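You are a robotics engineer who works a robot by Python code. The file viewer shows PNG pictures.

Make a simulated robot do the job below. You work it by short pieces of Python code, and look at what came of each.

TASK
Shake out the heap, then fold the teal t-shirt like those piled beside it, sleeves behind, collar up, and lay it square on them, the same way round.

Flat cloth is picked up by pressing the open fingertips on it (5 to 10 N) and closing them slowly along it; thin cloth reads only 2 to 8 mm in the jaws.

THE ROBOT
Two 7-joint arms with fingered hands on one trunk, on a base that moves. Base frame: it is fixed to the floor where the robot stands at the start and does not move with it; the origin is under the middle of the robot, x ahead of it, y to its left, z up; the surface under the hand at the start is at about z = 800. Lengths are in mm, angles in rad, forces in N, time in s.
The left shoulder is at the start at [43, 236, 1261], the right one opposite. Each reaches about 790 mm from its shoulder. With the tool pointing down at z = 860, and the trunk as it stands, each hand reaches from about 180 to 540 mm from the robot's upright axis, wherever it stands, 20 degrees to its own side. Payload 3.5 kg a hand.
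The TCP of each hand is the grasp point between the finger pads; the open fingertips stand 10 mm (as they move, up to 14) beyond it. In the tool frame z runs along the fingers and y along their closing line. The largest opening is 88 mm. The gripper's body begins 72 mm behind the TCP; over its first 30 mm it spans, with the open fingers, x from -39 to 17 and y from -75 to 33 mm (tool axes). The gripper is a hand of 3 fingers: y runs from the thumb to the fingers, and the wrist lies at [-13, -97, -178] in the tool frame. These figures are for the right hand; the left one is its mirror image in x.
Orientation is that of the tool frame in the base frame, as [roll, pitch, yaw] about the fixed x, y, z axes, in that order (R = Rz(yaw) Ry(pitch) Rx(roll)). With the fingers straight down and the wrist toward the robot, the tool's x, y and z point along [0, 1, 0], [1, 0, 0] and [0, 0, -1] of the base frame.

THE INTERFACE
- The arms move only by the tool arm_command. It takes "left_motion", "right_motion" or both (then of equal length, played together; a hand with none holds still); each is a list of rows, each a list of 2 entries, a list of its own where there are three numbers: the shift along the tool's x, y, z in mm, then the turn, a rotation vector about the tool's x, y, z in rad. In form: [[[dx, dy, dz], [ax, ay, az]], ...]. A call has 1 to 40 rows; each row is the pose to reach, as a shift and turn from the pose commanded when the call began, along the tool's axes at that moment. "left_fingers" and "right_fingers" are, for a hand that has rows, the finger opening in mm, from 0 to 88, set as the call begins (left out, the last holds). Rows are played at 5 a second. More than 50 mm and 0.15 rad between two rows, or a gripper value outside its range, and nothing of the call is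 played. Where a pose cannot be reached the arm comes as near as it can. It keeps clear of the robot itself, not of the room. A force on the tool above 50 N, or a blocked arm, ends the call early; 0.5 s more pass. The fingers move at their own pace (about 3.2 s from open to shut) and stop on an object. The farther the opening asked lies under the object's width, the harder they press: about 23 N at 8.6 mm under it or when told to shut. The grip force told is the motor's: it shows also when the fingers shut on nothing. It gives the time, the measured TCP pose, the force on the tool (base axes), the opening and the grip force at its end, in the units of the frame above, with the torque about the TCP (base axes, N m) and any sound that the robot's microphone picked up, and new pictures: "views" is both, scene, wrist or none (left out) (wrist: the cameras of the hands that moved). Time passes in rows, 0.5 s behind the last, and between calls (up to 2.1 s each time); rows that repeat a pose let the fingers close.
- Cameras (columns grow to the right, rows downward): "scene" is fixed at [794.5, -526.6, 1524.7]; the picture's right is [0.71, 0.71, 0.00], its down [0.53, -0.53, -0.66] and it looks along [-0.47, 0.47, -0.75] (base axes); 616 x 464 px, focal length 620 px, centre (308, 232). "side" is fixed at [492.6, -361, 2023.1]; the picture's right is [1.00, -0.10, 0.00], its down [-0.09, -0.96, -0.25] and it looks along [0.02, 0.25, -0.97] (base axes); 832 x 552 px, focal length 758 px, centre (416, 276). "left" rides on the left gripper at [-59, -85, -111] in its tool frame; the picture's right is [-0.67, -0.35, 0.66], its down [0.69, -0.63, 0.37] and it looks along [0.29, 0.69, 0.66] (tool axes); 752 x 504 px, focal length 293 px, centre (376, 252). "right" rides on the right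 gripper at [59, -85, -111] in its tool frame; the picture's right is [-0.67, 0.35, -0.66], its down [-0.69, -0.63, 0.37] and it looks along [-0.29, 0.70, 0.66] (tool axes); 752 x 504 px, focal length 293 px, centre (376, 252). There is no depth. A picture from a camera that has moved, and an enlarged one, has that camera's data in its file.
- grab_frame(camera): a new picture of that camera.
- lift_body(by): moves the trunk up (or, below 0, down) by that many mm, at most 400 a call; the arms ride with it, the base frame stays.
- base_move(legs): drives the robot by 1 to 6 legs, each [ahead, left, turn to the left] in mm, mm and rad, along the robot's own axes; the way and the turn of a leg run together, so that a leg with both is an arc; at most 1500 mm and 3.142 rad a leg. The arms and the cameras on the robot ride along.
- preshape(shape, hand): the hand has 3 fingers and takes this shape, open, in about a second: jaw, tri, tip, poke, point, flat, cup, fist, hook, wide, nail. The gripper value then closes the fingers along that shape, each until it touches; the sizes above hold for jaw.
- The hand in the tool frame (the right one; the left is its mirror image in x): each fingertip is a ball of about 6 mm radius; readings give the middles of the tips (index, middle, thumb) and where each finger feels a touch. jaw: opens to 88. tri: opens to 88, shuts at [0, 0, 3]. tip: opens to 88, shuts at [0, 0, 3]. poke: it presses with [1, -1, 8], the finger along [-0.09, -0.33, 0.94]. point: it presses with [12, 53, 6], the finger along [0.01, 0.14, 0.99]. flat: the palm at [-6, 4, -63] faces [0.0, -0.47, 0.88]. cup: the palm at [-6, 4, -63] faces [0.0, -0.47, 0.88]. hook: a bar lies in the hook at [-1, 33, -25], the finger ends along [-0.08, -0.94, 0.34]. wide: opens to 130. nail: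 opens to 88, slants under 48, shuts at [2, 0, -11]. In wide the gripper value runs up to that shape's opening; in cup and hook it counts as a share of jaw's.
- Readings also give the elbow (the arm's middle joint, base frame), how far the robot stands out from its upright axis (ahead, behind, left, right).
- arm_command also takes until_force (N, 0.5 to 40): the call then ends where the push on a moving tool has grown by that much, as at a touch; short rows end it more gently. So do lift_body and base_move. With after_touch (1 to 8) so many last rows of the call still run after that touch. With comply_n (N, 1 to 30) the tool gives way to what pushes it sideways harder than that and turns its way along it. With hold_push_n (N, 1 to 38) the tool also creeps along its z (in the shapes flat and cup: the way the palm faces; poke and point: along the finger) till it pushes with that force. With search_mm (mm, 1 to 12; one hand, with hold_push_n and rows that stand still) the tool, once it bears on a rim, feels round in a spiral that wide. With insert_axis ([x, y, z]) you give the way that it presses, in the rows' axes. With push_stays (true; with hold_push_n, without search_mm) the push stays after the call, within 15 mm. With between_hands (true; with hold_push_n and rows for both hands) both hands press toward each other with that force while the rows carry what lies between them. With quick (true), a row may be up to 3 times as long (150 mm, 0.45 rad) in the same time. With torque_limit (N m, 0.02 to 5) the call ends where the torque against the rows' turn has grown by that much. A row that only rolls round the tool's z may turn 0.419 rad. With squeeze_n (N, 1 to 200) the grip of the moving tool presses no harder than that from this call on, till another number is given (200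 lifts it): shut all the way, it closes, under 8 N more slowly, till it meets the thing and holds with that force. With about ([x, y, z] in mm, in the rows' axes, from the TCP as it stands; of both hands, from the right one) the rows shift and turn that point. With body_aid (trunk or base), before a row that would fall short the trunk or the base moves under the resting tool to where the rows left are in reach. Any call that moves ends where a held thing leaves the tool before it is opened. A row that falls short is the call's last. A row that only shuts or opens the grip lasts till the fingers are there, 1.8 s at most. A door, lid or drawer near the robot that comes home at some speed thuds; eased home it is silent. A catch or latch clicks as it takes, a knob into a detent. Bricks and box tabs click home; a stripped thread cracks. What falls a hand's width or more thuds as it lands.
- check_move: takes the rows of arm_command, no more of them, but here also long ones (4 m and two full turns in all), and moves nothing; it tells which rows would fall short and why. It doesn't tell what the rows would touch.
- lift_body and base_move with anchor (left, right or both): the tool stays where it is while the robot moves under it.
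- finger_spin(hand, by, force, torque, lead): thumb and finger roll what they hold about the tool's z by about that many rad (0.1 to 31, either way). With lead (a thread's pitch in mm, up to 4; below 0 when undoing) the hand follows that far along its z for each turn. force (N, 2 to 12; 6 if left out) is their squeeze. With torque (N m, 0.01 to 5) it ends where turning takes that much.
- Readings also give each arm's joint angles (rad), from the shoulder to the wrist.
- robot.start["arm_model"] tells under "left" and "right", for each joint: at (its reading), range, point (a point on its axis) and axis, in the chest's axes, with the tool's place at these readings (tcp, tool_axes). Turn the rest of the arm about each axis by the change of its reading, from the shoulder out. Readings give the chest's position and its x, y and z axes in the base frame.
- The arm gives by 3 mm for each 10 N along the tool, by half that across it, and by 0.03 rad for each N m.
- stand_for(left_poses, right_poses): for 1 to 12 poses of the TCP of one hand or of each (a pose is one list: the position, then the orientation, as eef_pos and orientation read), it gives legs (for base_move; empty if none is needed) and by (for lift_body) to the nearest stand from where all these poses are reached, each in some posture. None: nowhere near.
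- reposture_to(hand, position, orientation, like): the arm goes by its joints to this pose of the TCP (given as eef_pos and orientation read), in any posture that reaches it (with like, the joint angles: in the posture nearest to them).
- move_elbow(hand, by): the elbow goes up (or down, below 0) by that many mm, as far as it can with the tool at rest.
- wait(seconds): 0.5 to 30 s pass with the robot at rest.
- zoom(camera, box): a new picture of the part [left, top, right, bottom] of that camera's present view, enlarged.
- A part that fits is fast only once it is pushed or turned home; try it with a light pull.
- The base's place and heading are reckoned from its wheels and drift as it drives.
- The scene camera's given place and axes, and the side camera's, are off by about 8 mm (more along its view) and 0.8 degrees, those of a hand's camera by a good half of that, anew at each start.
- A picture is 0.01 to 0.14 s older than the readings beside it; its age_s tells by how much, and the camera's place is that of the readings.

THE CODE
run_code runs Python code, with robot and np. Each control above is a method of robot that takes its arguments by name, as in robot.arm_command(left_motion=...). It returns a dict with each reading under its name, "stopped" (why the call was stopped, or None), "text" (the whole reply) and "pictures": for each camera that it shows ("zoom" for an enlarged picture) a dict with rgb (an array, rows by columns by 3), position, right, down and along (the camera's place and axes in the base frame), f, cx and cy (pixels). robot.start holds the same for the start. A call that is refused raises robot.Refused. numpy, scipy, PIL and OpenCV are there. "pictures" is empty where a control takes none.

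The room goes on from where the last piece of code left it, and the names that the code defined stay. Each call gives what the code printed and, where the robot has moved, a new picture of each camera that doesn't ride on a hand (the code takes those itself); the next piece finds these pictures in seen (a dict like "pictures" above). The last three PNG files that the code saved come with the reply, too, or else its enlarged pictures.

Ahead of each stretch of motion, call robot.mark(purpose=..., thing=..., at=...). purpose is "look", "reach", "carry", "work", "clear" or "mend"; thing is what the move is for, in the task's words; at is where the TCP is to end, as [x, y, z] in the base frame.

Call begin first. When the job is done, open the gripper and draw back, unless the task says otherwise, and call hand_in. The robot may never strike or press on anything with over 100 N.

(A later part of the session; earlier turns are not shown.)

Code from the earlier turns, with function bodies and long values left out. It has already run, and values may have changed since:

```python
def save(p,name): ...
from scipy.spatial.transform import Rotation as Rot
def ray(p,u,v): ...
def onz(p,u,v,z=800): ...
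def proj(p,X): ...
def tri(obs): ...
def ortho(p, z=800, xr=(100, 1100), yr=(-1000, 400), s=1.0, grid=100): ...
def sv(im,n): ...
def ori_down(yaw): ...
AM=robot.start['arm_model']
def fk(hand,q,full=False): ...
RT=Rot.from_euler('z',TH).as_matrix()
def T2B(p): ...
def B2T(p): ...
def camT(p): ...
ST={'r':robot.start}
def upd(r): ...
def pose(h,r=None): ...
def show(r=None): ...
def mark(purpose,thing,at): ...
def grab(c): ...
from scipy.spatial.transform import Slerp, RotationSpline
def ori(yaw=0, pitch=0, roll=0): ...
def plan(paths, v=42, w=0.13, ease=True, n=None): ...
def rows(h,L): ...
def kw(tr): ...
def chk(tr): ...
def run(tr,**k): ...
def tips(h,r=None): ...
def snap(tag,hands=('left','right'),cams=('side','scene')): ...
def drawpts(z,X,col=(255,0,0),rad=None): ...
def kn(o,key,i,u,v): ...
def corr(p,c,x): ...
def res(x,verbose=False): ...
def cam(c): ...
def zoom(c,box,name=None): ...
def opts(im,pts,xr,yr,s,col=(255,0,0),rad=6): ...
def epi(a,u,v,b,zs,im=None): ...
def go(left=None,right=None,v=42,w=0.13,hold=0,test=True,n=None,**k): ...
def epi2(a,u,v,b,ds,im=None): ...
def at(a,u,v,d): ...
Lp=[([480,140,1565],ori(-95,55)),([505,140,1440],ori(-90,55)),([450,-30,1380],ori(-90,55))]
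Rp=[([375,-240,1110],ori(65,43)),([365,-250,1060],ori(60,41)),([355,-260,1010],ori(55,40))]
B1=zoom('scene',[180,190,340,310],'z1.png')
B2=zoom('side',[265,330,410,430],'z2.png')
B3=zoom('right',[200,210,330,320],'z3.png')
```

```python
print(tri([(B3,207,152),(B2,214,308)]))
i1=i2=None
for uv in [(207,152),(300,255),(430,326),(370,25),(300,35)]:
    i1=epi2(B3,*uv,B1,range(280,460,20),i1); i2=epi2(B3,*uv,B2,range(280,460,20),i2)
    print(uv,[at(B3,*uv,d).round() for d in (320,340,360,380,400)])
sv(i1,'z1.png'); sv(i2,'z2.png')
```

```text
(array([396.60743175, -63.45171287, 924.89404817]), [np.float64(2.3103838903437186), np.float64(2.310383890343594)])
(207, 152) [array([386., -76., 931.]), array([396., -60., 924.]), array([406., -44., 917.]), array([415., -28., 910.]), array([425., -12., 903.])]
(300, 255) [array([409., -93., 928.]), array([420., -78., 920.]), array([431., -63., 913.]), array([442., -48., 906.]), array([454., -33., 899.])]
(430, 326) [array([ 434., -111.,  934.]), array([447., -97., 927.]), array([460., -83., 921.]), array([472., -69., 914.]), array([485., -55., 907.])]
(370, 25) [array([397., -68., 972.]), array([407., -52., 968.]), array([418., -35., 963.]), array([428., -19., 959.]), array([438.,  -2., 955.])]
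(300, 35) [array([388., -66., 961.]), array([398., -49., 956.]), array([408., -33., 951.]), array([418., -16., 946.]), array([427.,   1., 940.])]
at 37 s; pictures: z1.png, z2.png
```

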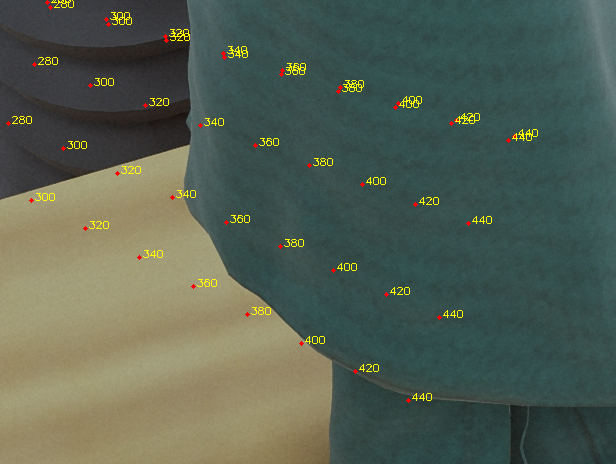

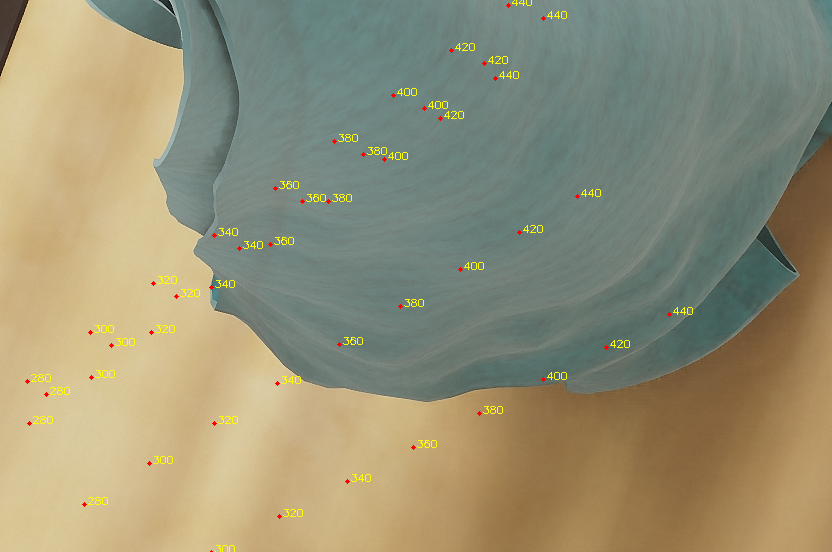

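```python
def hs(head,elev,twist,side='right'):
    # tool z along heading (deg), elev below horizontal; twist 0: fingers on top, 90: fingers outside (handshake)
    R=ori(head,90-elev)
    sgn=1 if side=='right' else -1
    return R@Rot.from_euler('z',sgn*twist,degrees=True).as_matrix()
print(np.round(hs(0,35,90),2))
for P in [(410,-68,938),(500,-70,938),(590,-60,938)]:
  for head in [-10,15,35]:
    for elev,tw in [(35,90),(35,60),(15,70)]:
        R=hs(head,elev,tw); P=np.array(P,float)
        print(P,head,elev,tw,chk(plan({'right':[(P-70*R[:,2],R),(P,R)]}))[:170])
```

```text
[[ 0.57  0.    0.82]
 [ 0.   -1.    0.  ]
 [ 0.82  0.   -0.57]]
[410. -68. 938.] -10 35 90 right hand would fall short: row 14 (row 14: the arm would meet the robot's body; short by 4.0 mm and 0.087 rad; another posture of the arm reaches the last pose; with bo
[410. -68. 938.] -10 35 60 every row is in reach
[410. -68. 938.] -10 15 70 right hand would fall short: row 9, 10, 11, 12, 13, 14, 15, 16, 17, 18, 19 (row 9: the arm would meet the robot's body; short by 4.0 mm and 0.035 rad; another posture of 
[410. -68. 938.] 15 35 90 right hand would fall short: row 17 (row 17: the arm would meet the robot's body; short by 6.0 mm and 0.035 rad; another posture of the arm reaches the last pose; with bo
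[410. -68. 938.] 15 35 60 every row is in reach
[410. -68. 938.] 15 15 70 right hand would fall short: row 12, 13, 14, 15, 16, 17 (row 12: the arm would meet the robot's body; short by 15.0 mm and 0.14 rad; another posture of the arm reaches th
[410. -68. 938.] 35 35 90 right hand would fall short: row 13, 14 (row 13: joint 4, 5 at its end (1 is at the shoulder); short by 12.0 mm and 0.105 rad; another posture of the arm reaches the last
[410. -68. 938.] 35 35 60 every row is in reach
[410. -68. 938.] 35 15 70 right hand would fall short: row 13, 14, 15 (row 13: the arm would meet the robot's body; short by 9.0 mm and 0.035 rad; another posture of the arm reaches the last pose;
[500. -70. 938.] -10 35 90 right hand would fall short: row 17 (row 17: the arm would meet the robot's body; short by 9.0 mm and 0.122 rad; another posture of the arm reaches the last pose; with bo
[500. -70. 938.] -10 35 60 every row is in reach
[500. -70. 938.] -10 15 70 right hand would fall short: row 9, 10, 11, 12, 13, 14, 15, 16, 17, 18, 19 (row 9: the arm would meet the robot's body; short by 3.0 mm and 0.035 rad; another posture of 
[500. -70. 938.] 15 35 90 every row is in reach
[500. -70. 938.] 15 35 60 every row is in reach
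[500. -70. 938.] 15 15 70 right hand would fall short: row 12, 13, 14, 15, 16, 17 (row 12: the arm would meet the robot's body; short by 11.0 mm and 0.087 rad; another posture of the arm reaches t
[500. -70. 938.] 35 35 90 every row is in reach
[500. -70. 938.] 35 35 60 every row is in reach
[500. -70. 938.] 35 15 70 every row is in reach
[590. -60. 938.] -10 35 90 right hand would fall short: row 18 (row 18: the arm would meet the robot's body; short by 7.0 mm and 0.052 rad; another posture of the arm reaches the last pose; with bo
[590. -60. 938.] -10 35 60 every row is in reach
[590. -60. 938.] -10 15 70 right hand would fall short: row 16 (row 16: the arm would meet the robot's body; short by 19.0 mm and 0.122 rad; another posture of the arm reaches the last pose; with b
[590. -60. 938.] 15 35 90 every row is in reach
[590. -60. 938.] 15 35 60 every row is in reach
[590. -60. 938.] 15 15 70 every row is in reach
[590. -60. 938.] 35 35 90 every row is in reach
[590. -60. 938.] 35 35 60 every row is in reach
[590. -60. 938.] 35 15 70 every row is in reach
at 37 s; pictures: scene, side
```

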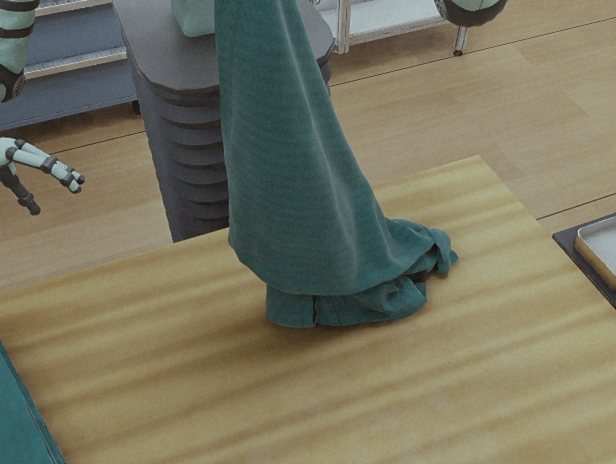

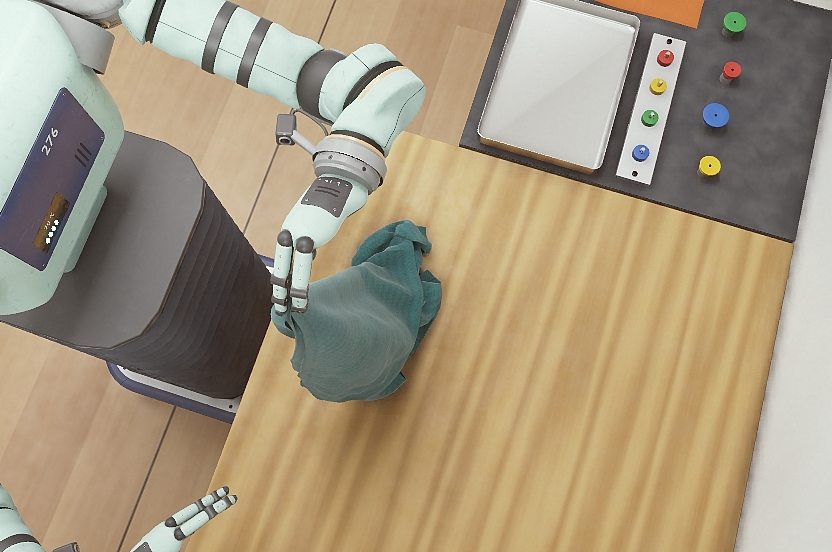

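```python
Rg=hs(3,35,65); P=np.array([410,-66,938.]); pre=P-70*Rg[:,2]
mark('reach','second hem corner of the teal t-shirt',P)
go(right=[([345,-150,995],hs(25,40,35)),(pre,Rg)],right_fingers=62)
save(cam('right'),'right.png')
```

```text
Traceback (most recent call last):
  File "code35", line 4, in <module>
    go(right=[([345,-150,995],hs(25,40,35)),(pre,Rg)],right_fingers=62)
    ~~^^^^^^^^^^^^^^^^^^^^^^^^^^^^^^^^^^^^^^^^^^^^^^^^^^^^^^^^^^^^^^^^^
  File "code27", line 7, in go
    if 'fall short' in c: raise RuntimeError('NOT MOVED: '+c)
                          ^^^^^^^^^^^^^^^^^^^^^^^^^^^^^^^^^^^
RuntimeError: NOT MOVED: right hand would fall short: row 14 (row 14: the arm would meet the robot's body; short by 4.0 mm and 0.035 rad; another posture of the arm reaches the last pose; with body_aid the robot looks for a place from which the rows are in reach)
at 37 s; pictures: scene, side
```

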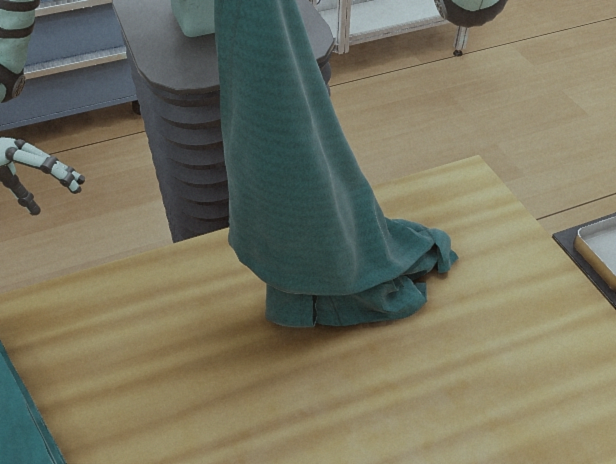

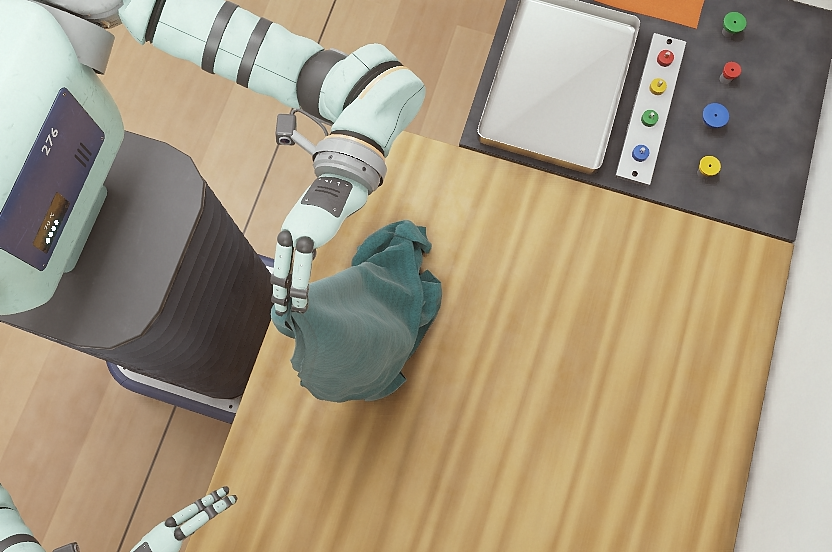

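```python
B1=zoom('scene',[150,180,310,300]); sv(drawpts(B1,tips('right')),'z1.png')
B2=zoom('side',[240,330,385,430]); sv(drawpts(B2,tips('right')),'z2.png')
B3=zoom('right',[200,200,450,420]); sv(drawpts(B3,tips('right')),'z3.png')
```

```text
at 37 s; pictures: z1.png, z2.png, z3.png
```

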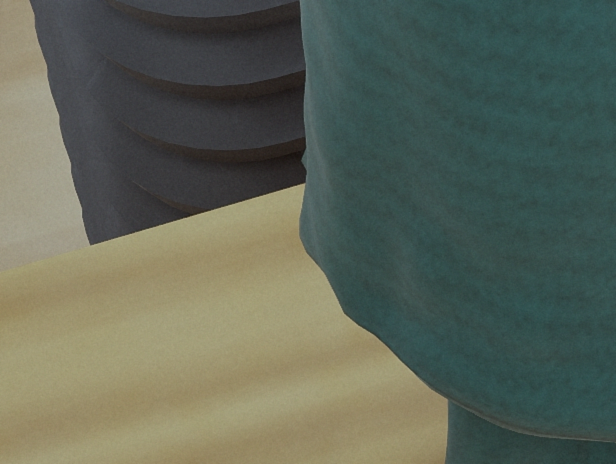

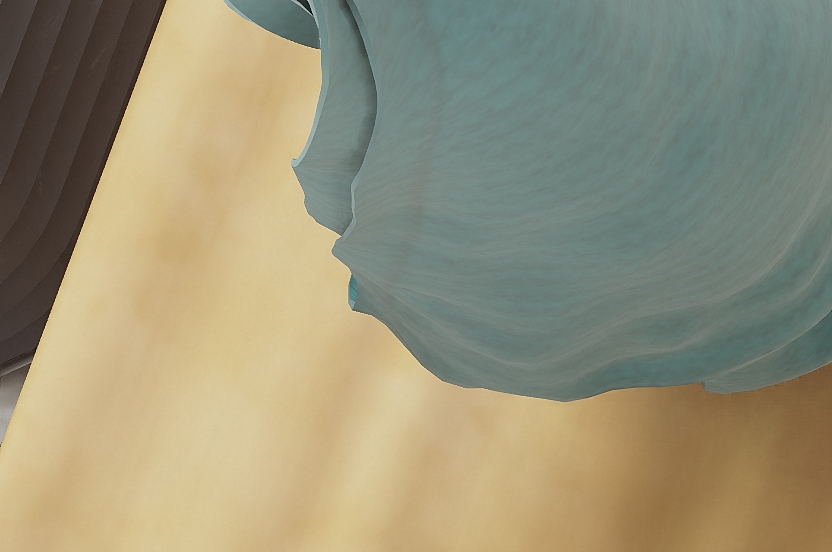

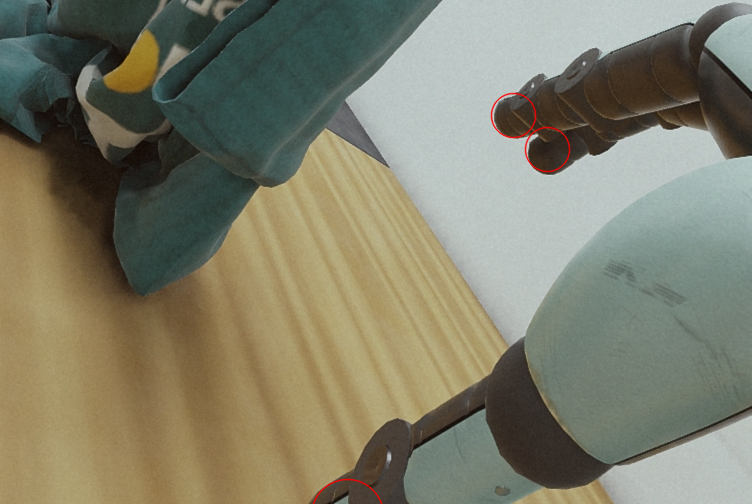

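```python
Rg=hs(8,38,60); P=np.array([410,-66,938.]); pre=P-62*Rg[:,2]
mark('reach','second hem corner of the teal t-shirt',P)
go(right=[([350,-150,1000],hs(28,42,32)),(pre,Rg)],right_fingers=62)
save(cam('right'),'right.png')
```

```text
Traceback (most recent call last):
  File "code37", line 4, in <module>
    go(right=[([350,-150,1000],hs(28,42,32)),(pre,Rg)],right_fingers=62)
    ~~^^^^^^^^^^^^^^^^^^^^^^^^^^^^^^^^^^^^^^^^^^^^^^^^^^^^^^^^^^^^^^^^^^
  File "code27", line 7, in go
    if 'fall short' in c: raise RuntimeError('NOT MOVED: '+c)
                          ^^^^^^^^^^^^^^^^^^^^^^^^^^^^^^^^^^^
RuntimeError: NOT MOVED: right hand would fall short: row 12 (row 12: the arm would meet the robot's body; short by 11.0 mm and 0.105 rad; another posture of the arm reaches the last pose; with body_aid the robot looks for a place from which the rows are in reach)
at 37 s; pictures: scene, side
```

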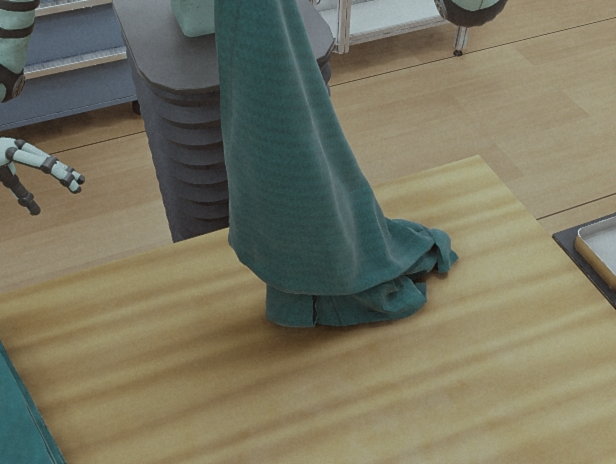

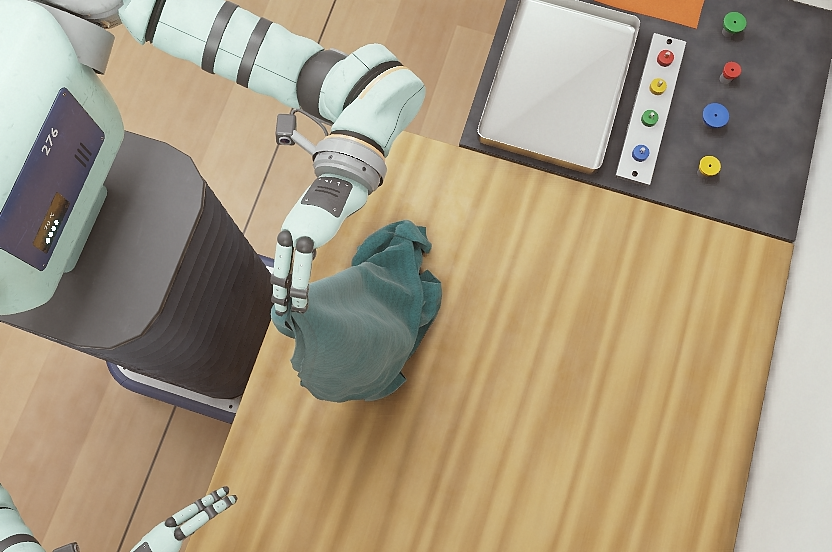

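```python
Rg=hs(15,35,70); P=np.array([500,-70,938.]); pre=P-75*Rg[:,2]
mark('reach','second hem corner of the teal t-shirt',P)
go(left=[([505,-28,1380],ori(-86,55)),([550,-25,1380],ori(-82,55))],right=[([385,-165,1000],hs(32,42,35)),(pre,Rg)],right_fingers=62)
save(cam('right'),'right.png')
```

```text
t 41.7 stopped None
left [ 550.9  -24.4 1380.1] z [ 0.11 -0.81 -0.58] y [ 0.08 -0.57  0.82] F [ 0.4  3.  -2.2] w 0.0 gf 23.1 q [ 1.32  0.21 -0.07  1.29  1.93 -1.32 -0.19] elb [ 358.  272. 1199.]
right [441.9 -87.2 980.8] z [ 0.79  0.2  -0.57] y [ 0.43 -0.86  0.29] F [-3.1  1.2  0.1] w 61.8 gf 0.1 q [ 0.01  0.2  -0.7   2.17  1.69  1.6  -1.67] elb [  57. -233.  951.]
base [15.8 49.8] 0.2 chest [   6.   49. 1251.] tilt 2.7 trunk [-326.0, 129.0] out [570.0, 250.0, 300.0, 350.0]
at 42 s; pictures: scene, side, right.png
```

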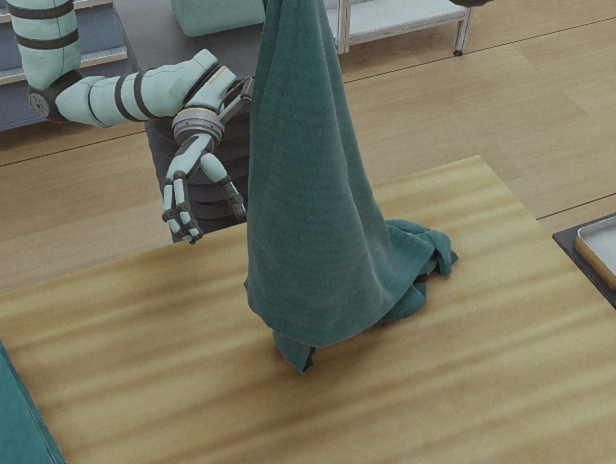

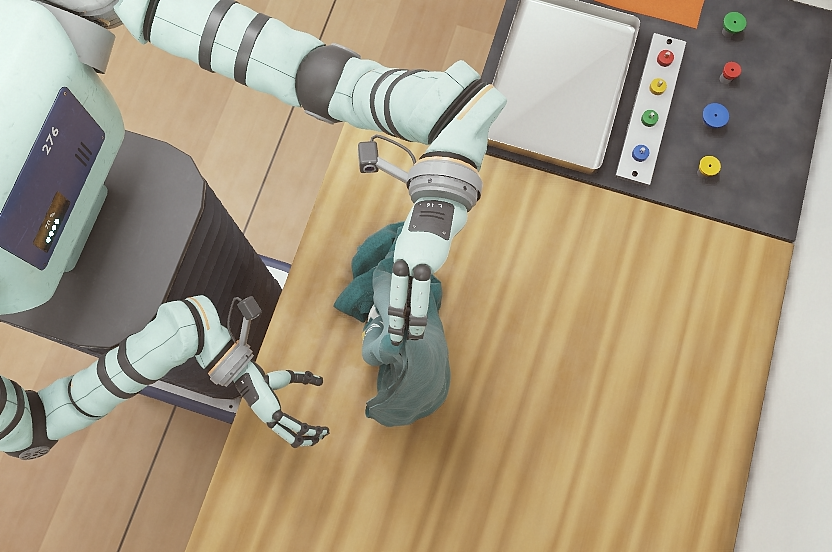

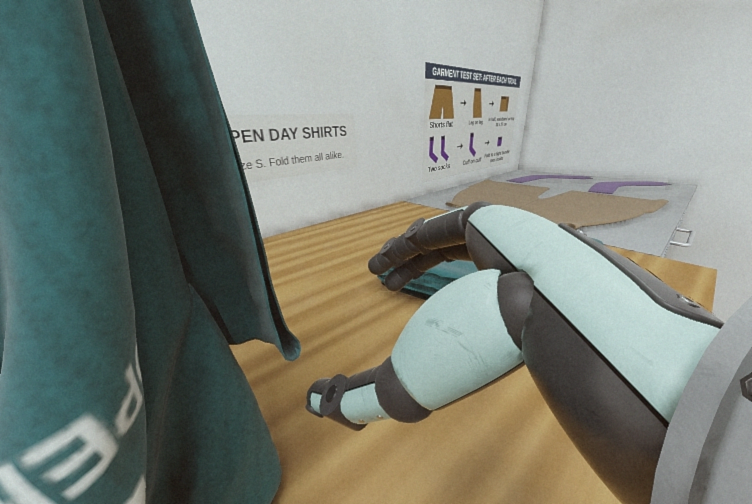

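```python
B1=zoom('scene',[200,230,340,340],'z1.png')
B2=zoom('side',[320,350,450,440],'z2.png')
B3=zoom('right',[180,240,400,420],'z3.png')
```

```text
at 45 s; pictures: z1.png, z2.png, z3.png
```

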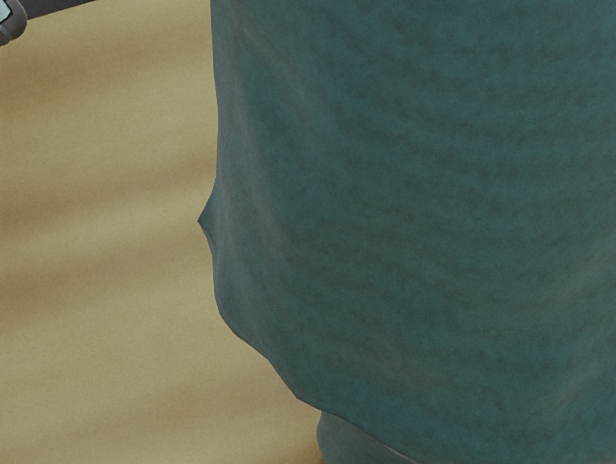

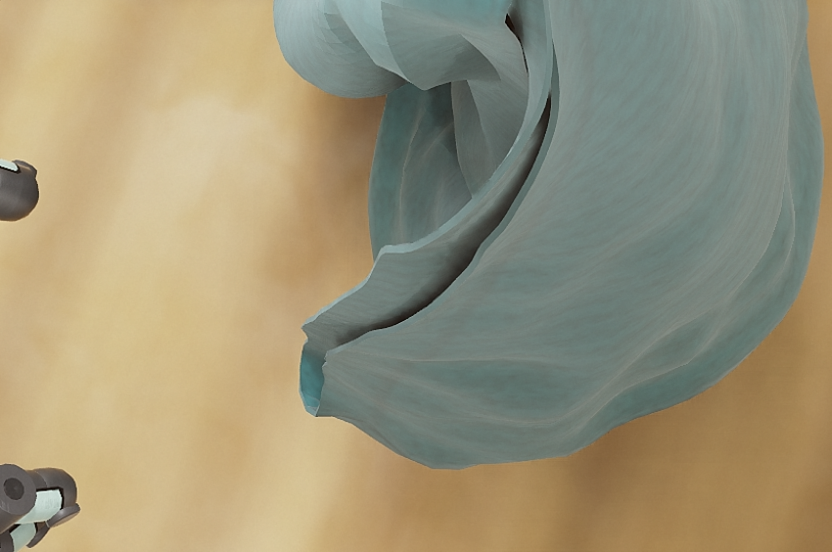

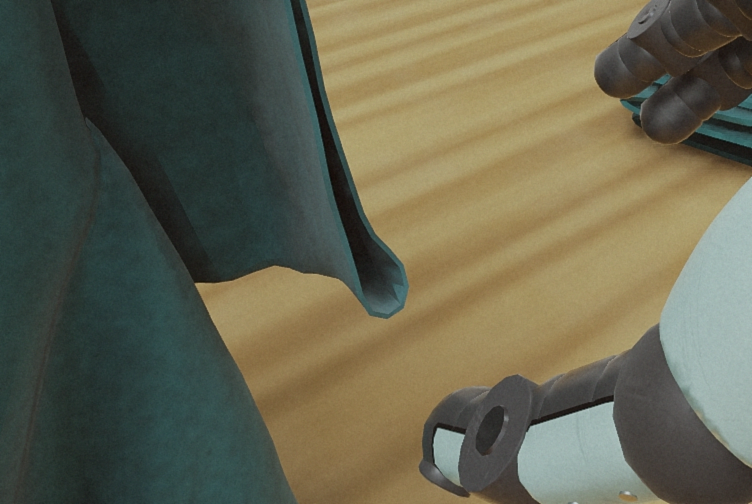

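```python
print(tri([(B3,402,305),(B2,316,414)]))
print(tri([(B3,360,300),(B2,303,327),(B1,198,221)]),tri([(B3,360,300),(B1,198,221)]))
print(tri([(B3,276,265),(B2,440,468)]),tri([(B3,200,283),(B2,570,457),(B1,297,398)]))
print(tips('right'))
```

```text
(array([506.58374075, -78.23290465, 925.17360225]), [np.float64(0.0338252183290722), np.float64(0.03382521832913563)])
(array([501.12624433, -68.6143773 , 934.52293052]), [np.float64(2.797313103916481), np.float64(8.421919199895235), np.float64(9.727724601898812)]) (array([504.8166192 , -73.24683576, 933.44909007]), [np.float64(5.2186980301840995), np.float64(5.2186980301841315)])
(array([540.76858652, -71.10309039, 925.60850233]), [np.float64(10.528918822487604), np.float64(10.528918822487558)]) (array([563.75472092, -61.40338417, 916.01261374]), [np.float64(15.692646360578388), np.float64(8.047888385451076), np.float64(8.863395064557617)])
[[ 462.22738652 -116.25878966  993.61951402]
 [ 455.30731842 -121.94340606  982.39374928]
 [ 428.08755648  -54.43704239  968.84142754]]
at 45 s; pictures: none, as the robot has not moved
```

```python
P=np.array([520,-73,938.])
mark('reach','second hem corner of the teal t-shirt',P)
go(right=[(P,hs(12,35,72))],v=28,right_fingers=50)
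B3=zoom('right',[200,180,480,420],'z3.png')
```

```text
t 46.2 stopped None
left [ 550.9  -24.6 1380.4] z [ 0.11 -0.81 -0.58] y [ 0.08 -0.57  0.82] F [ 1.   2.9 -2.2] w 0.0 gf 23.0 q [ 1.33  0.21 -0.07  1.3   1.93 -1.32 -0.19] elb [ 358.  272. 1199.]
right [520.  -72.5 937.6] z [ 0.8   0.17 -0.57] y [ 0.37 -0.89  0.25] F [-3.1  1.6 -0.5] w 49.9 gf 0.1 q [ 0.29  0.22 -0.73  1.8   1.76  1.68 -1.43] elb [ 142. -233.  966.]
base [15.8 49.8] 0.2 chest [   7.   49. 1251.] tilt 2.8 trunk [-326.0, 129.0] out [570.0, 250.0, 300.0, 350.0]
at 46 s; pictures: scene, side, z3.png
```

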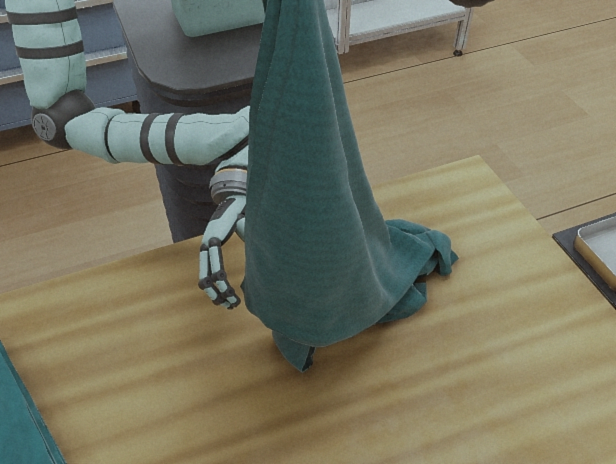

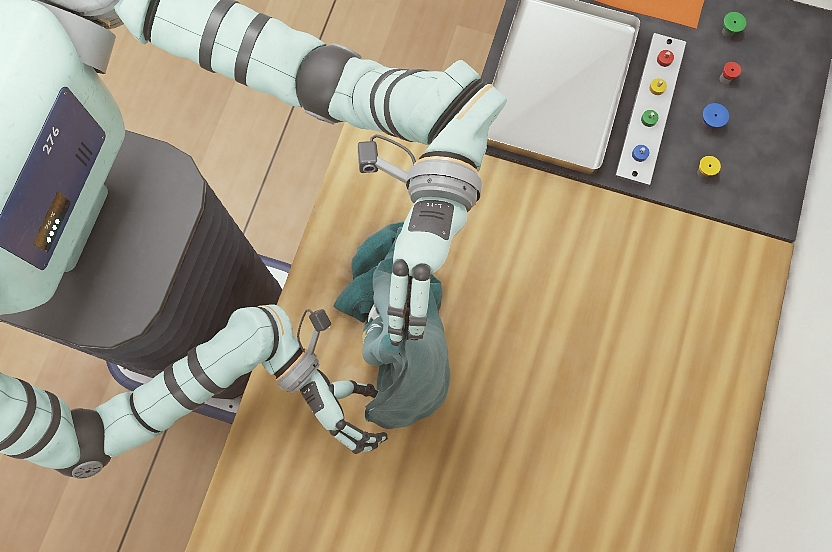

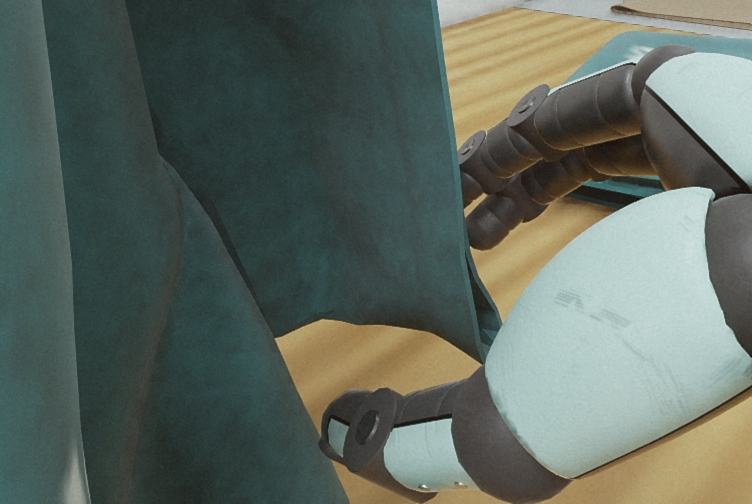

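```python
mark('work','second hem corner of the teal t-shirt',P)
p,R=pose('right')
r=run({'right':[(p+[1,0,2],R)]+[(p+[2,0,3],R)]*2},right_fingers=0); show()
B3=zoom('right',[200,180,480,420],'z3.png')
```

```text
t 47.4 stopped None
left [ 551.2  -24.6 1380.2] z [ 0.11 -0.81 -0.58] y [ 0.08 -0.57  0.82] F [ 0.8  3.  -2.4] w 0.0 gf 22.9 q [ 1.33  0.21 -0.07  1.3   1.93 -1.32 -0.19] elb [ 358.  272. 1199.]
right [522.7 -72.3 941. ] z [ 0.8   0.17 -0.57] y [ 0.37 -0.89  0.25] F [-2.7  1.9 -0.8] w 25.0 gf 0.3 q [ 0.3   0.22 -0.72  1.8   1.77  1.68 -1.44] elb [ 145. -232.  966.]
base [15.8 49.8] 0.2 chest [   7.   49. 1251.] tilt 2.8 trunk [-326.0, 129.0] out [570.0, 250.0, 300.0, 350.0]
at 47 s; pictures: scene, side, z3.png
```

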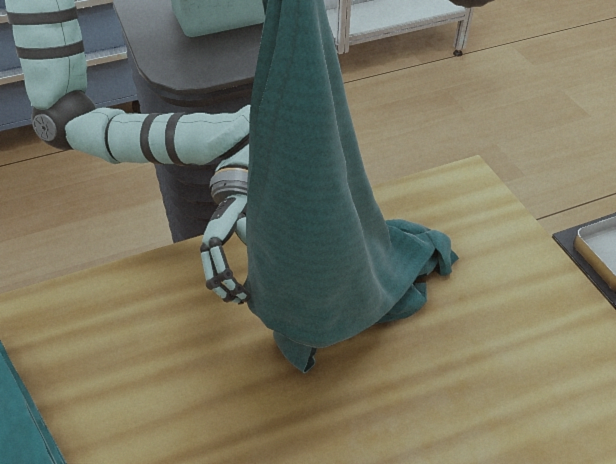

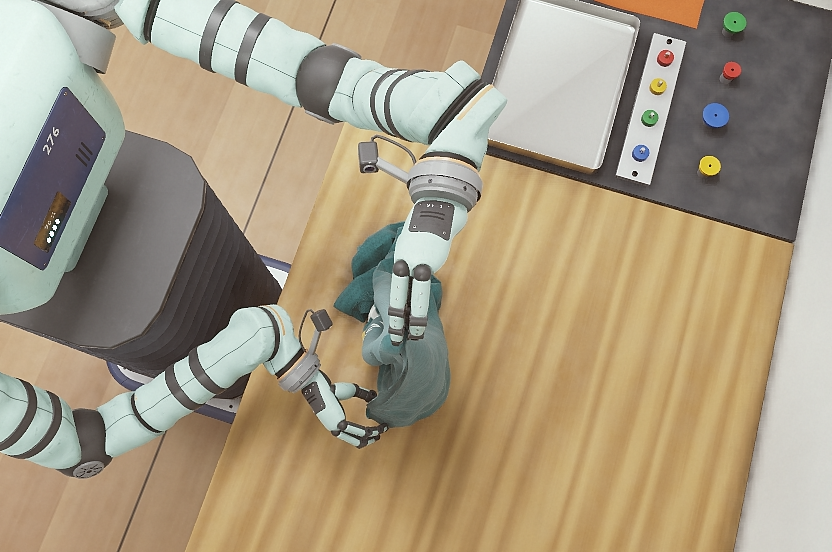

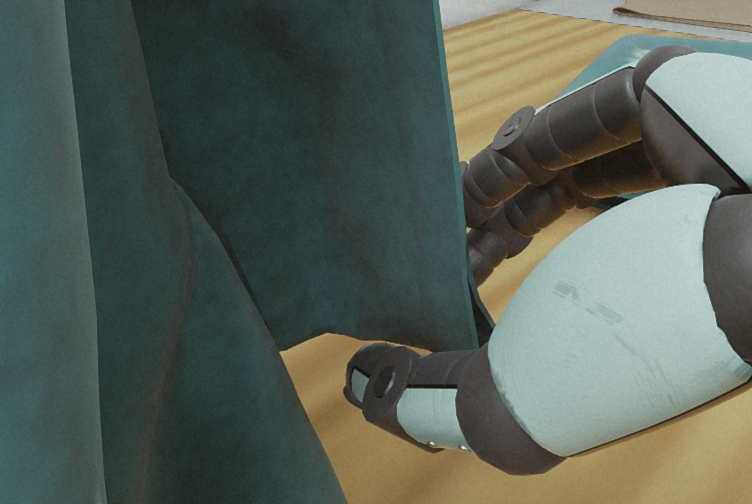

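```python
B3=zoom('right',[200,180,480,420],'z3.png')
r=upd(robot.wait(seconds=0.5)); show(); print([l for l in r['text'].split('\n') if 'touch' in l])
def spread_paths(mend,Lend,Rend,dend):
    pl,Rl=pose('left'); pr,Rr=pose('right'); m0=(pl+pr)/2; d0=pl-pr; n0=np.linalg.norm(d0); d0/=n0
    Lp=[];Rp=[]
    for s in np.linspace(0,1,7)[1:]:
        m=m0+(np.array(mend)-m0)*s
        a=np.arccos(d0[1]); d=(np.sin((1-s)*a)*d0+np.sin(s*a)*np.array([0,1,0]))/np.sin(a)
        n=n0+(dend-n0)*s-25*np.sin(np.pi*s)
        Lp.append((m+d*n/2,Slerp([0,1],Rot.from_matrix([Rl,Lend]))(s).as_matrix()))
        Rp.append((m-d*n/2,Slerp([0,1],Rot.from_matrix([Rr,Rend]))(s).as_matrix()))
    return Lp,Rp
Lp,Rp=spread_paths([540,50,1580],ori(-25,58),ori(15,58),425)
print(chk(plan({'left':Lp,'right':Rp},v=45)))
print([np.round(p[0]) for p in Lp],[np.round(p[0]) for p in Rp])
```

```text
t 50.0 stopped None
left [ 551.1  -24.7 1380.2] z [ 0.11 -0.81 -0.58] y [ 0.08 -0.57  0.82] F [ 0.8  3.2 -2.6] w 0.0 gf 23.6 q [ 1.33  0.21 -0.07  1.3   1.93 -1.32 -0.19] elb [ 358.  272. 1199.]
right [522.5 -72.3 941. ] z [ 0.8   0.17 -0.57] y [ 0.37 -0.89  0.25] F [-2.7  1.9 -0.7] w 0.0 gf 23.1 q [ 0.3   0.22 -0.72  1.8   1.77  1.68 -1.44] elb [ 145. -232.  966.]
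base [15.8 49.8] 0.2 chest [   7.   49. 1251.] tilt 2.8 trunk [-326.0, 129.0] out [570.0, 250.0, 300.0, 350.0]
[]
right hand would fall short: row 12, 13, 14, 15, 16 (row 12: joint 5, 7 at its end (1 is at the shoulder); short by 22.0 mm and 0.052 rad; another posture of the arm reaches the last pose; with body_aid the robot looks for a place from which the rows are in reach)
[array([ 550.,   42., 1431.]), array([ 549.,  101., 1472.]), array([ 547.,  153., 1507.]), array([ 545.,  198., 1536.]), array([ 543.,  235., 1560.]), array([ 540.,  262., 1580.])] [array([ 524., -106., 1030.]), array([ 527., -132., 1129.]), array([ 530., -151., 1234.]), array([ 533., -164., 1345.]), array([ 536., -168., 1460.]), array([ 540., -162., 1580.])]
at 50 s; pictures: scene, side, z3.png
```

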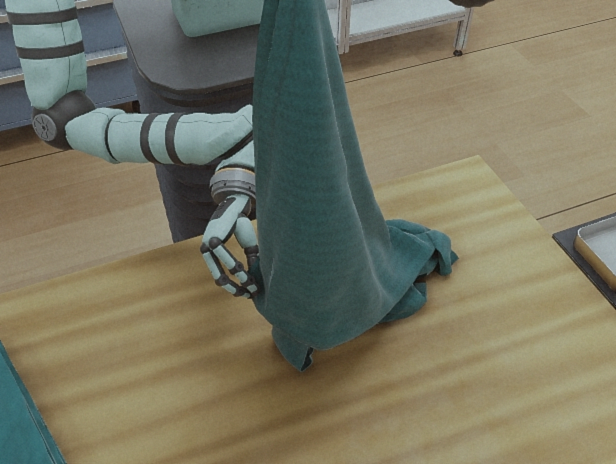

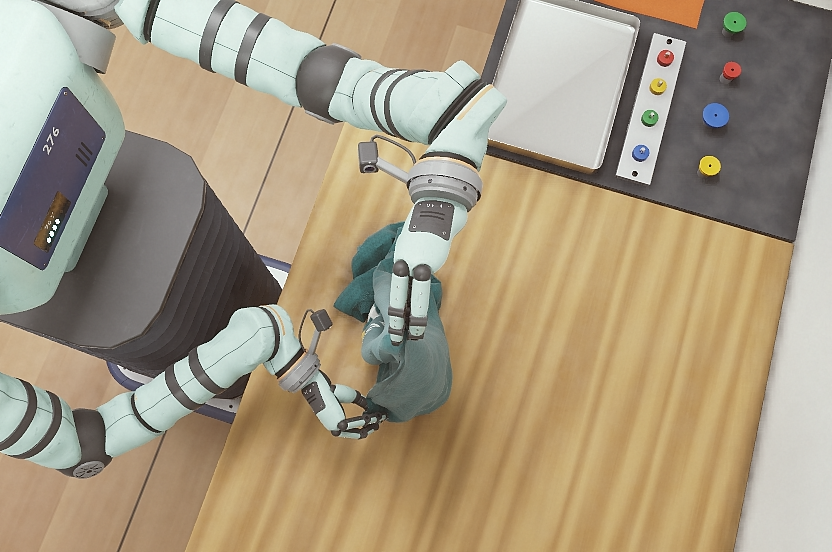

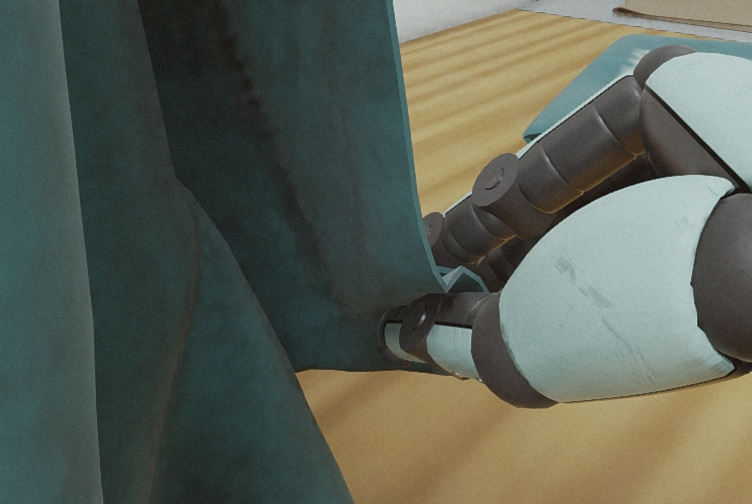

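```python
def chest(r=None):
    r=r or ST['r']; return B2T(r['chest position']), RT.T@np.array(r['chest axes']).T
def ik(h,p,R,q0,ch=None,it=60,mid=0.02):
    c,C=ch or chest(); pc=C.T@(np.array(p)-c); Rc=C.T@R; q=np.array(q0,float); rg=np.array(AM[h]['range'])
    for i in range(it):
        t,Rt,pts,ax=fk(h,q,True)
        e=np.r_[(pc-t)/300,Rot.from_matrix(Rc@Rt.T).as_rotvec()]
        J=np.vstack([np.cross(ax,t-pts).T/300,ax.T])
        Jp=J.T@np.linalg.inv(J@J.T+1e-3*np.eye(6))
        g=-((q-rg.mean(1))/((rg[:,1]-rg[:,0])/2))**5
        dq=Jp@e+(np.eye(7)-Jp@J)@g*mid*5
        q=np.clip(q+np.clip(dq,-.2,.2),rg[:,0],rg[:,1])
    return q,np.linalg.norm(e[:3])*300,np.linalg.norm(e[3:]),C@pts[3]+c
def trace(h,L,ch=None,q=None,every=2):
    q=q if q is not None else ST['r'][h+'_joint angles']
    for i,(p,R) in enumerate(L):
        q,ep,er,el=ik(h,p,R,q,ch,it=15)
        if i%every==0 or i==len(L)-1: print(i,np.round(p),np.round(q,2),round(ep,1),round(er,2),np.round(el))
    return q
trace('right',plan({'left':Lp,'right':Rp},v=45)['right'])
for nm,Re in [('hs15,20,45',hs(15,20,45)),('hs15,10,70',hs(15,10,70)),('hs0,10,30',hs(0,10,30)),('hs15,0,0',hs(15,0,0)),('hs30,10,90',hs(30,10,90)),('hs0,30,60',hs(0,30,60))]:
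    a,b=spread_paths([540,50,1580],ori(-25,58),Re,425)
    print(nm,chk(plan({'left':a,'right':b},v=45))[:140])
```

```text
0 [523. -81. 961.] [ 0.29  0.24 -0.69  1.86  1.79  1.65 -1.51] 0.0 0.0 [ 145. -239.  968.]
2 [ 525. -109. 1043.] [ 0.32  0.36 -0.6   2.1   1.91  1.64 -1.82] 0.0 0.0 [ 156. -273.  980.]
4 [ 527. -132. 1127.] [ 0.44  0.52 -0.52  2.27  2.1   1.72 -2.07] 0.0 0.0 [ 192. -315. 1014.]
6 [ 529. -148. 1212.] [ 0.64  0.77 -0.45  2.37  2.37  1.8  -2.19] 0.0 0.0 [ 235. -368. 1087.]
8 [ 531. -160. 1298.] [ 0.83  0.97 -0.35  2.36  2.72  1.74 -2.26] 0.0 0.0 [ 254. -401. 1163.]
10 [ 534. -166. 1385.] [ 0.98  0.85 -0.1   2.25  2.86  1.74 -2.69] 18.3 0.09 [ 288. -371. 1178.]
12 [ 537. -168. 1472.] [ 1.2   0.75  0.05  2.07  2.86  1.81 -3.  ] 42.5 0.22 [ 326. -332. 1220.]
14 [ 539. -164. 1558.] [ 1.43  0.81  0.05  1.85  2.86  1.73 -3.  ] 84.1 0.47 [ 330. -328. 1290.]
15 [ 540. -162. 1580.] [ 1.49  0.82  0.04  1.79  2.86  1.7  -3.  ] 93.7 0.53 [ 330. -326. 1307.]
hs15,20,45 every row is in reach
hs15,10,70 every row is in reach
hs0,10,30 every row is in reach
hs15,0,0 every row is in reach
hs30,10,90 every row is in reach
hs0,30,60 every row is in reach
at 50 s; pictures: scene, side
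```

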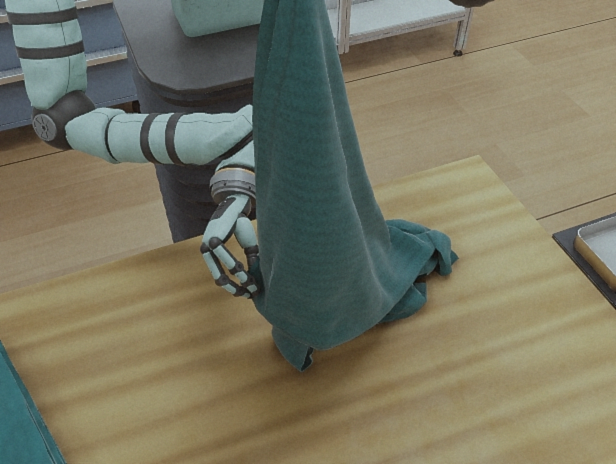

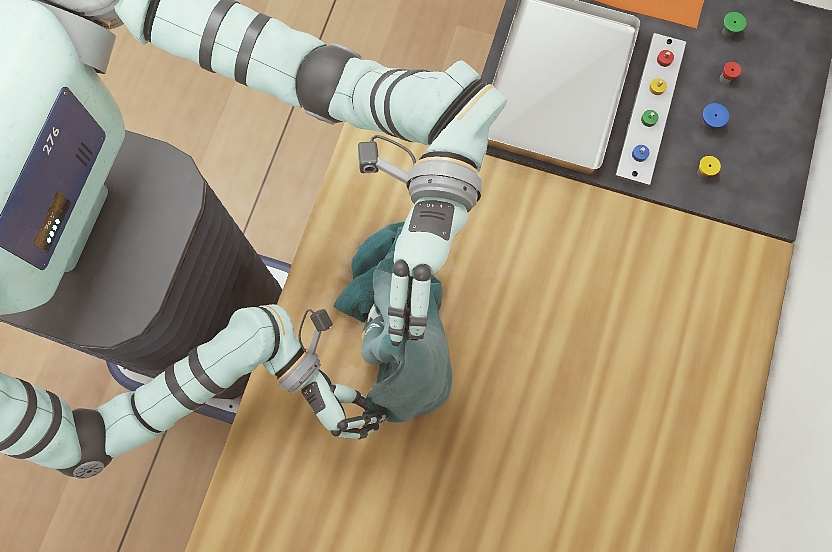

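```python
def fkT(h,q,ch=None):
    c,C=ch or chest(); t,R=fk(h,q); return C@t+c, C@R
Rend=ori(15,58); Lend=ori(-25,58)
Lp,Rp=spread_paths([540,50,1580],Lend,Rend,425)
qe,ep,er,el=ik('right',Rp[-1][0],Rend,[1.9,0.6,0.3,1.4,1.1,-1.6,1.1],mid=0.0); print(np.round(qe,2),ep,er,el)
q0=np.array(ST['r']['right_joint angles'])
Rp2=[]
for s,(p,_) in zip(np.linspace(0,1,7)[1:],Rp):
    q=q0+(qe-q0)*s; pp,R=fkT('right',q); Rp2.append((p,R)); print(np.round(pp),np.round(p),np.round(R[:,2],2),np.round(R[:,1],2))
Rp2[-1]=(Rp[-1][0],Rend)
tr=plan({'left':Lp,'right':Rp2},v=45)
print(len(tr['left']),chk(tr))
trace('right',tr['right'])
ext={'left':tr['left'][1::2]+[tr['left'][-1],([600,262,1200],ori(-30,45)),([330,270,830],ori(-45,30))],'right':tr['right'][1::2]+[tr['right'][-1],([600,-162,1200],ori(30,45)),([330,-170,830],ori(45,30))]}
print(chk(ext))
```

```text
[ 1.55  0.68  0.11  1.69  1.18 -1.83  0.83] 1.3024463484486662e-13 2.504995390329295e-16 [ 346.86558981 -286.274829   1310.88294227]
[ 599.  -54. 1142.] [ 524. -106. 1030.] [ 0.93  0.37 -0.03] [ 0.32 -0.75  0.58]
[ 595.   -8. 1299.] [ 527. -132. 1129.] [0.72 0.66 0.2 ] [ 0.21 -0.48  0.85]
[ 571.   27. 1389.] [ 530. -151. 1234.] [0.54 0.84 0.04] [ 0.1  -0.11  0.99]
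[ 565.   19. 1445.] [ 533. -164. 1345.] [ 0.57  0.78 -0.26] [0.11 0.24 0.97]
[ 568.  -48. 1507.] [ 536. -168. 1460.] [ 0.71  0.53 -0.46] [0.3  0.36 0.88]
[ 540. -163. 1580.] [ 540. -162. 1580.] [ 0.82  0.22 -0.53] [0.51 0.14 0.85]
24 every row is in reach
0 [523. -75. 948.] [ 0.28  0.24 -0.73  1.81  1.76  1.61 -1.38] 0.0 0.0 [ 142. -239.  967.]
2 [523. -88. 978.] [ 0.25  0.36 -0.76  1.84  1.65  1.42 -1.13] 0.0 0.0 [ 133. -273.  972.]
4 [ 524. -100. 1012.] [ 0.26  0.47 -0.78  1.83  1.48  1.3  -0.86] 0.0 0.0 [ 134. -303.  983.]
6 [ 525. -111. 1049.] [ 0.29  0.59 -0.79  1.82  1.3   1.21 -0.6 ] 0.0 0.0 [ 143. -336. 1003.]
8 [ 526. -123. 1090.] [ 0.35  0.74 -0.8   1.81  1.13  1.16 -0.36] 0.0 0.0 [ 159. -371. 1034.]
10 [ 527. -134. 1138.] [ 0.45  0.9  -0.81  1.78  0.96  1.13 -0.14] 0.0 0.0 [ 177. -401. 1075.]
12 [ 528. -145. 1194.] [ 0.57  1.1  -0.82  1.81  0.89  1.04  0.05] 0.0 0.0 [ 189. -434. 1137.]
14 [ 530. -155. 1261.] [ 0.74  1.32 -0.83  1.84  0.84  0.9   0.26] 0.0 0.0 [ 191. -457. 1210.]
16 [ 533. -163. 1340.] [ 1.02  1.53 -0.89  1.86  0.78  0.64  0.59] 0.0 0.0 [ 177. -465. 1289.]
18 [ 535. -167. 1423.] [ 1.44  1.66 -1.06  1.91  0.73  0.21  1.03] 0.0 0.0 [ 157. -460. 1350.]
20 [ 537. -168. 1498.] [ 2.6   1.61 -2.13  1.86  0.59 -0.05  1.52] 0.1 0.0 [ 130. -428. 1441.]
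22 [ 540. -164. 1565.] [ 2.45  1.52 -1.7   1.77  1.32 -0.61  1.14] 0.0 0.0 [ 153. -410. 1455.]
23 [ 540. -162. 1580.] [ 2.33  1.47 -1.49  1.73  1.36 -0.8   1.16] 0.0 0.0 [ 171. -404. 1452.]
every row is in reach
at 50 s; pictures: scene, side
```

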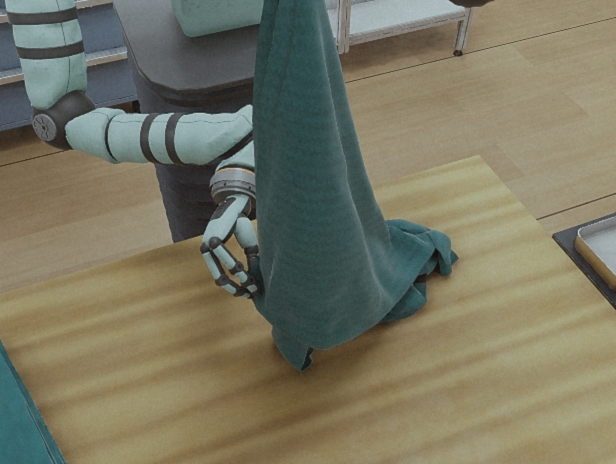

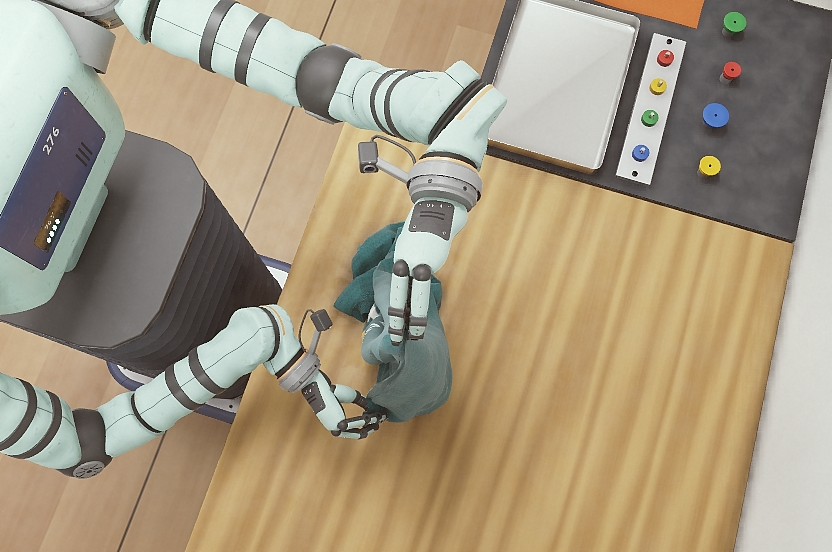

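```python
mark('work','shake out the teal t-shirt',Rp2[-1][0])
r=run(tr); show()
save(cam('right'),'right.png'); save(cam('left'),'left.png')
```

```text
t 55.6 stopped None
left [ 538.2  263.  1579.1] z [ 0.77 -0.36 -0.53] y [ 0.48 -0.22  0.85] F [ 1.  -1.  -1.9] w 0.0 gf 23.3 q [ 1.52  0.94 -0.06  1.63  1.43 -1.49  0.76] elb [ 310.  449. 1323.]
right [ 540.7 -163.8 1580.2] z [ 0.82  0.22 -0.53] y [0.51 0.14 0.85] F [-2.7  2.6 -1. ] w 0.0 gf 22.9 q [ 2.96  1.35 -2.37  1.71  1.29 -0.43  1.32] elb [ 110. -372. 1513.]
base [15.8 49.8] 0.2 chest [   6.   49. 1250.] tilt 2.8 trunk [-326.0, 129.0] out [540.0, 250.0, 480.0, 500.0]
at 56 s; pictures: scene, side, right.png, left.png
```

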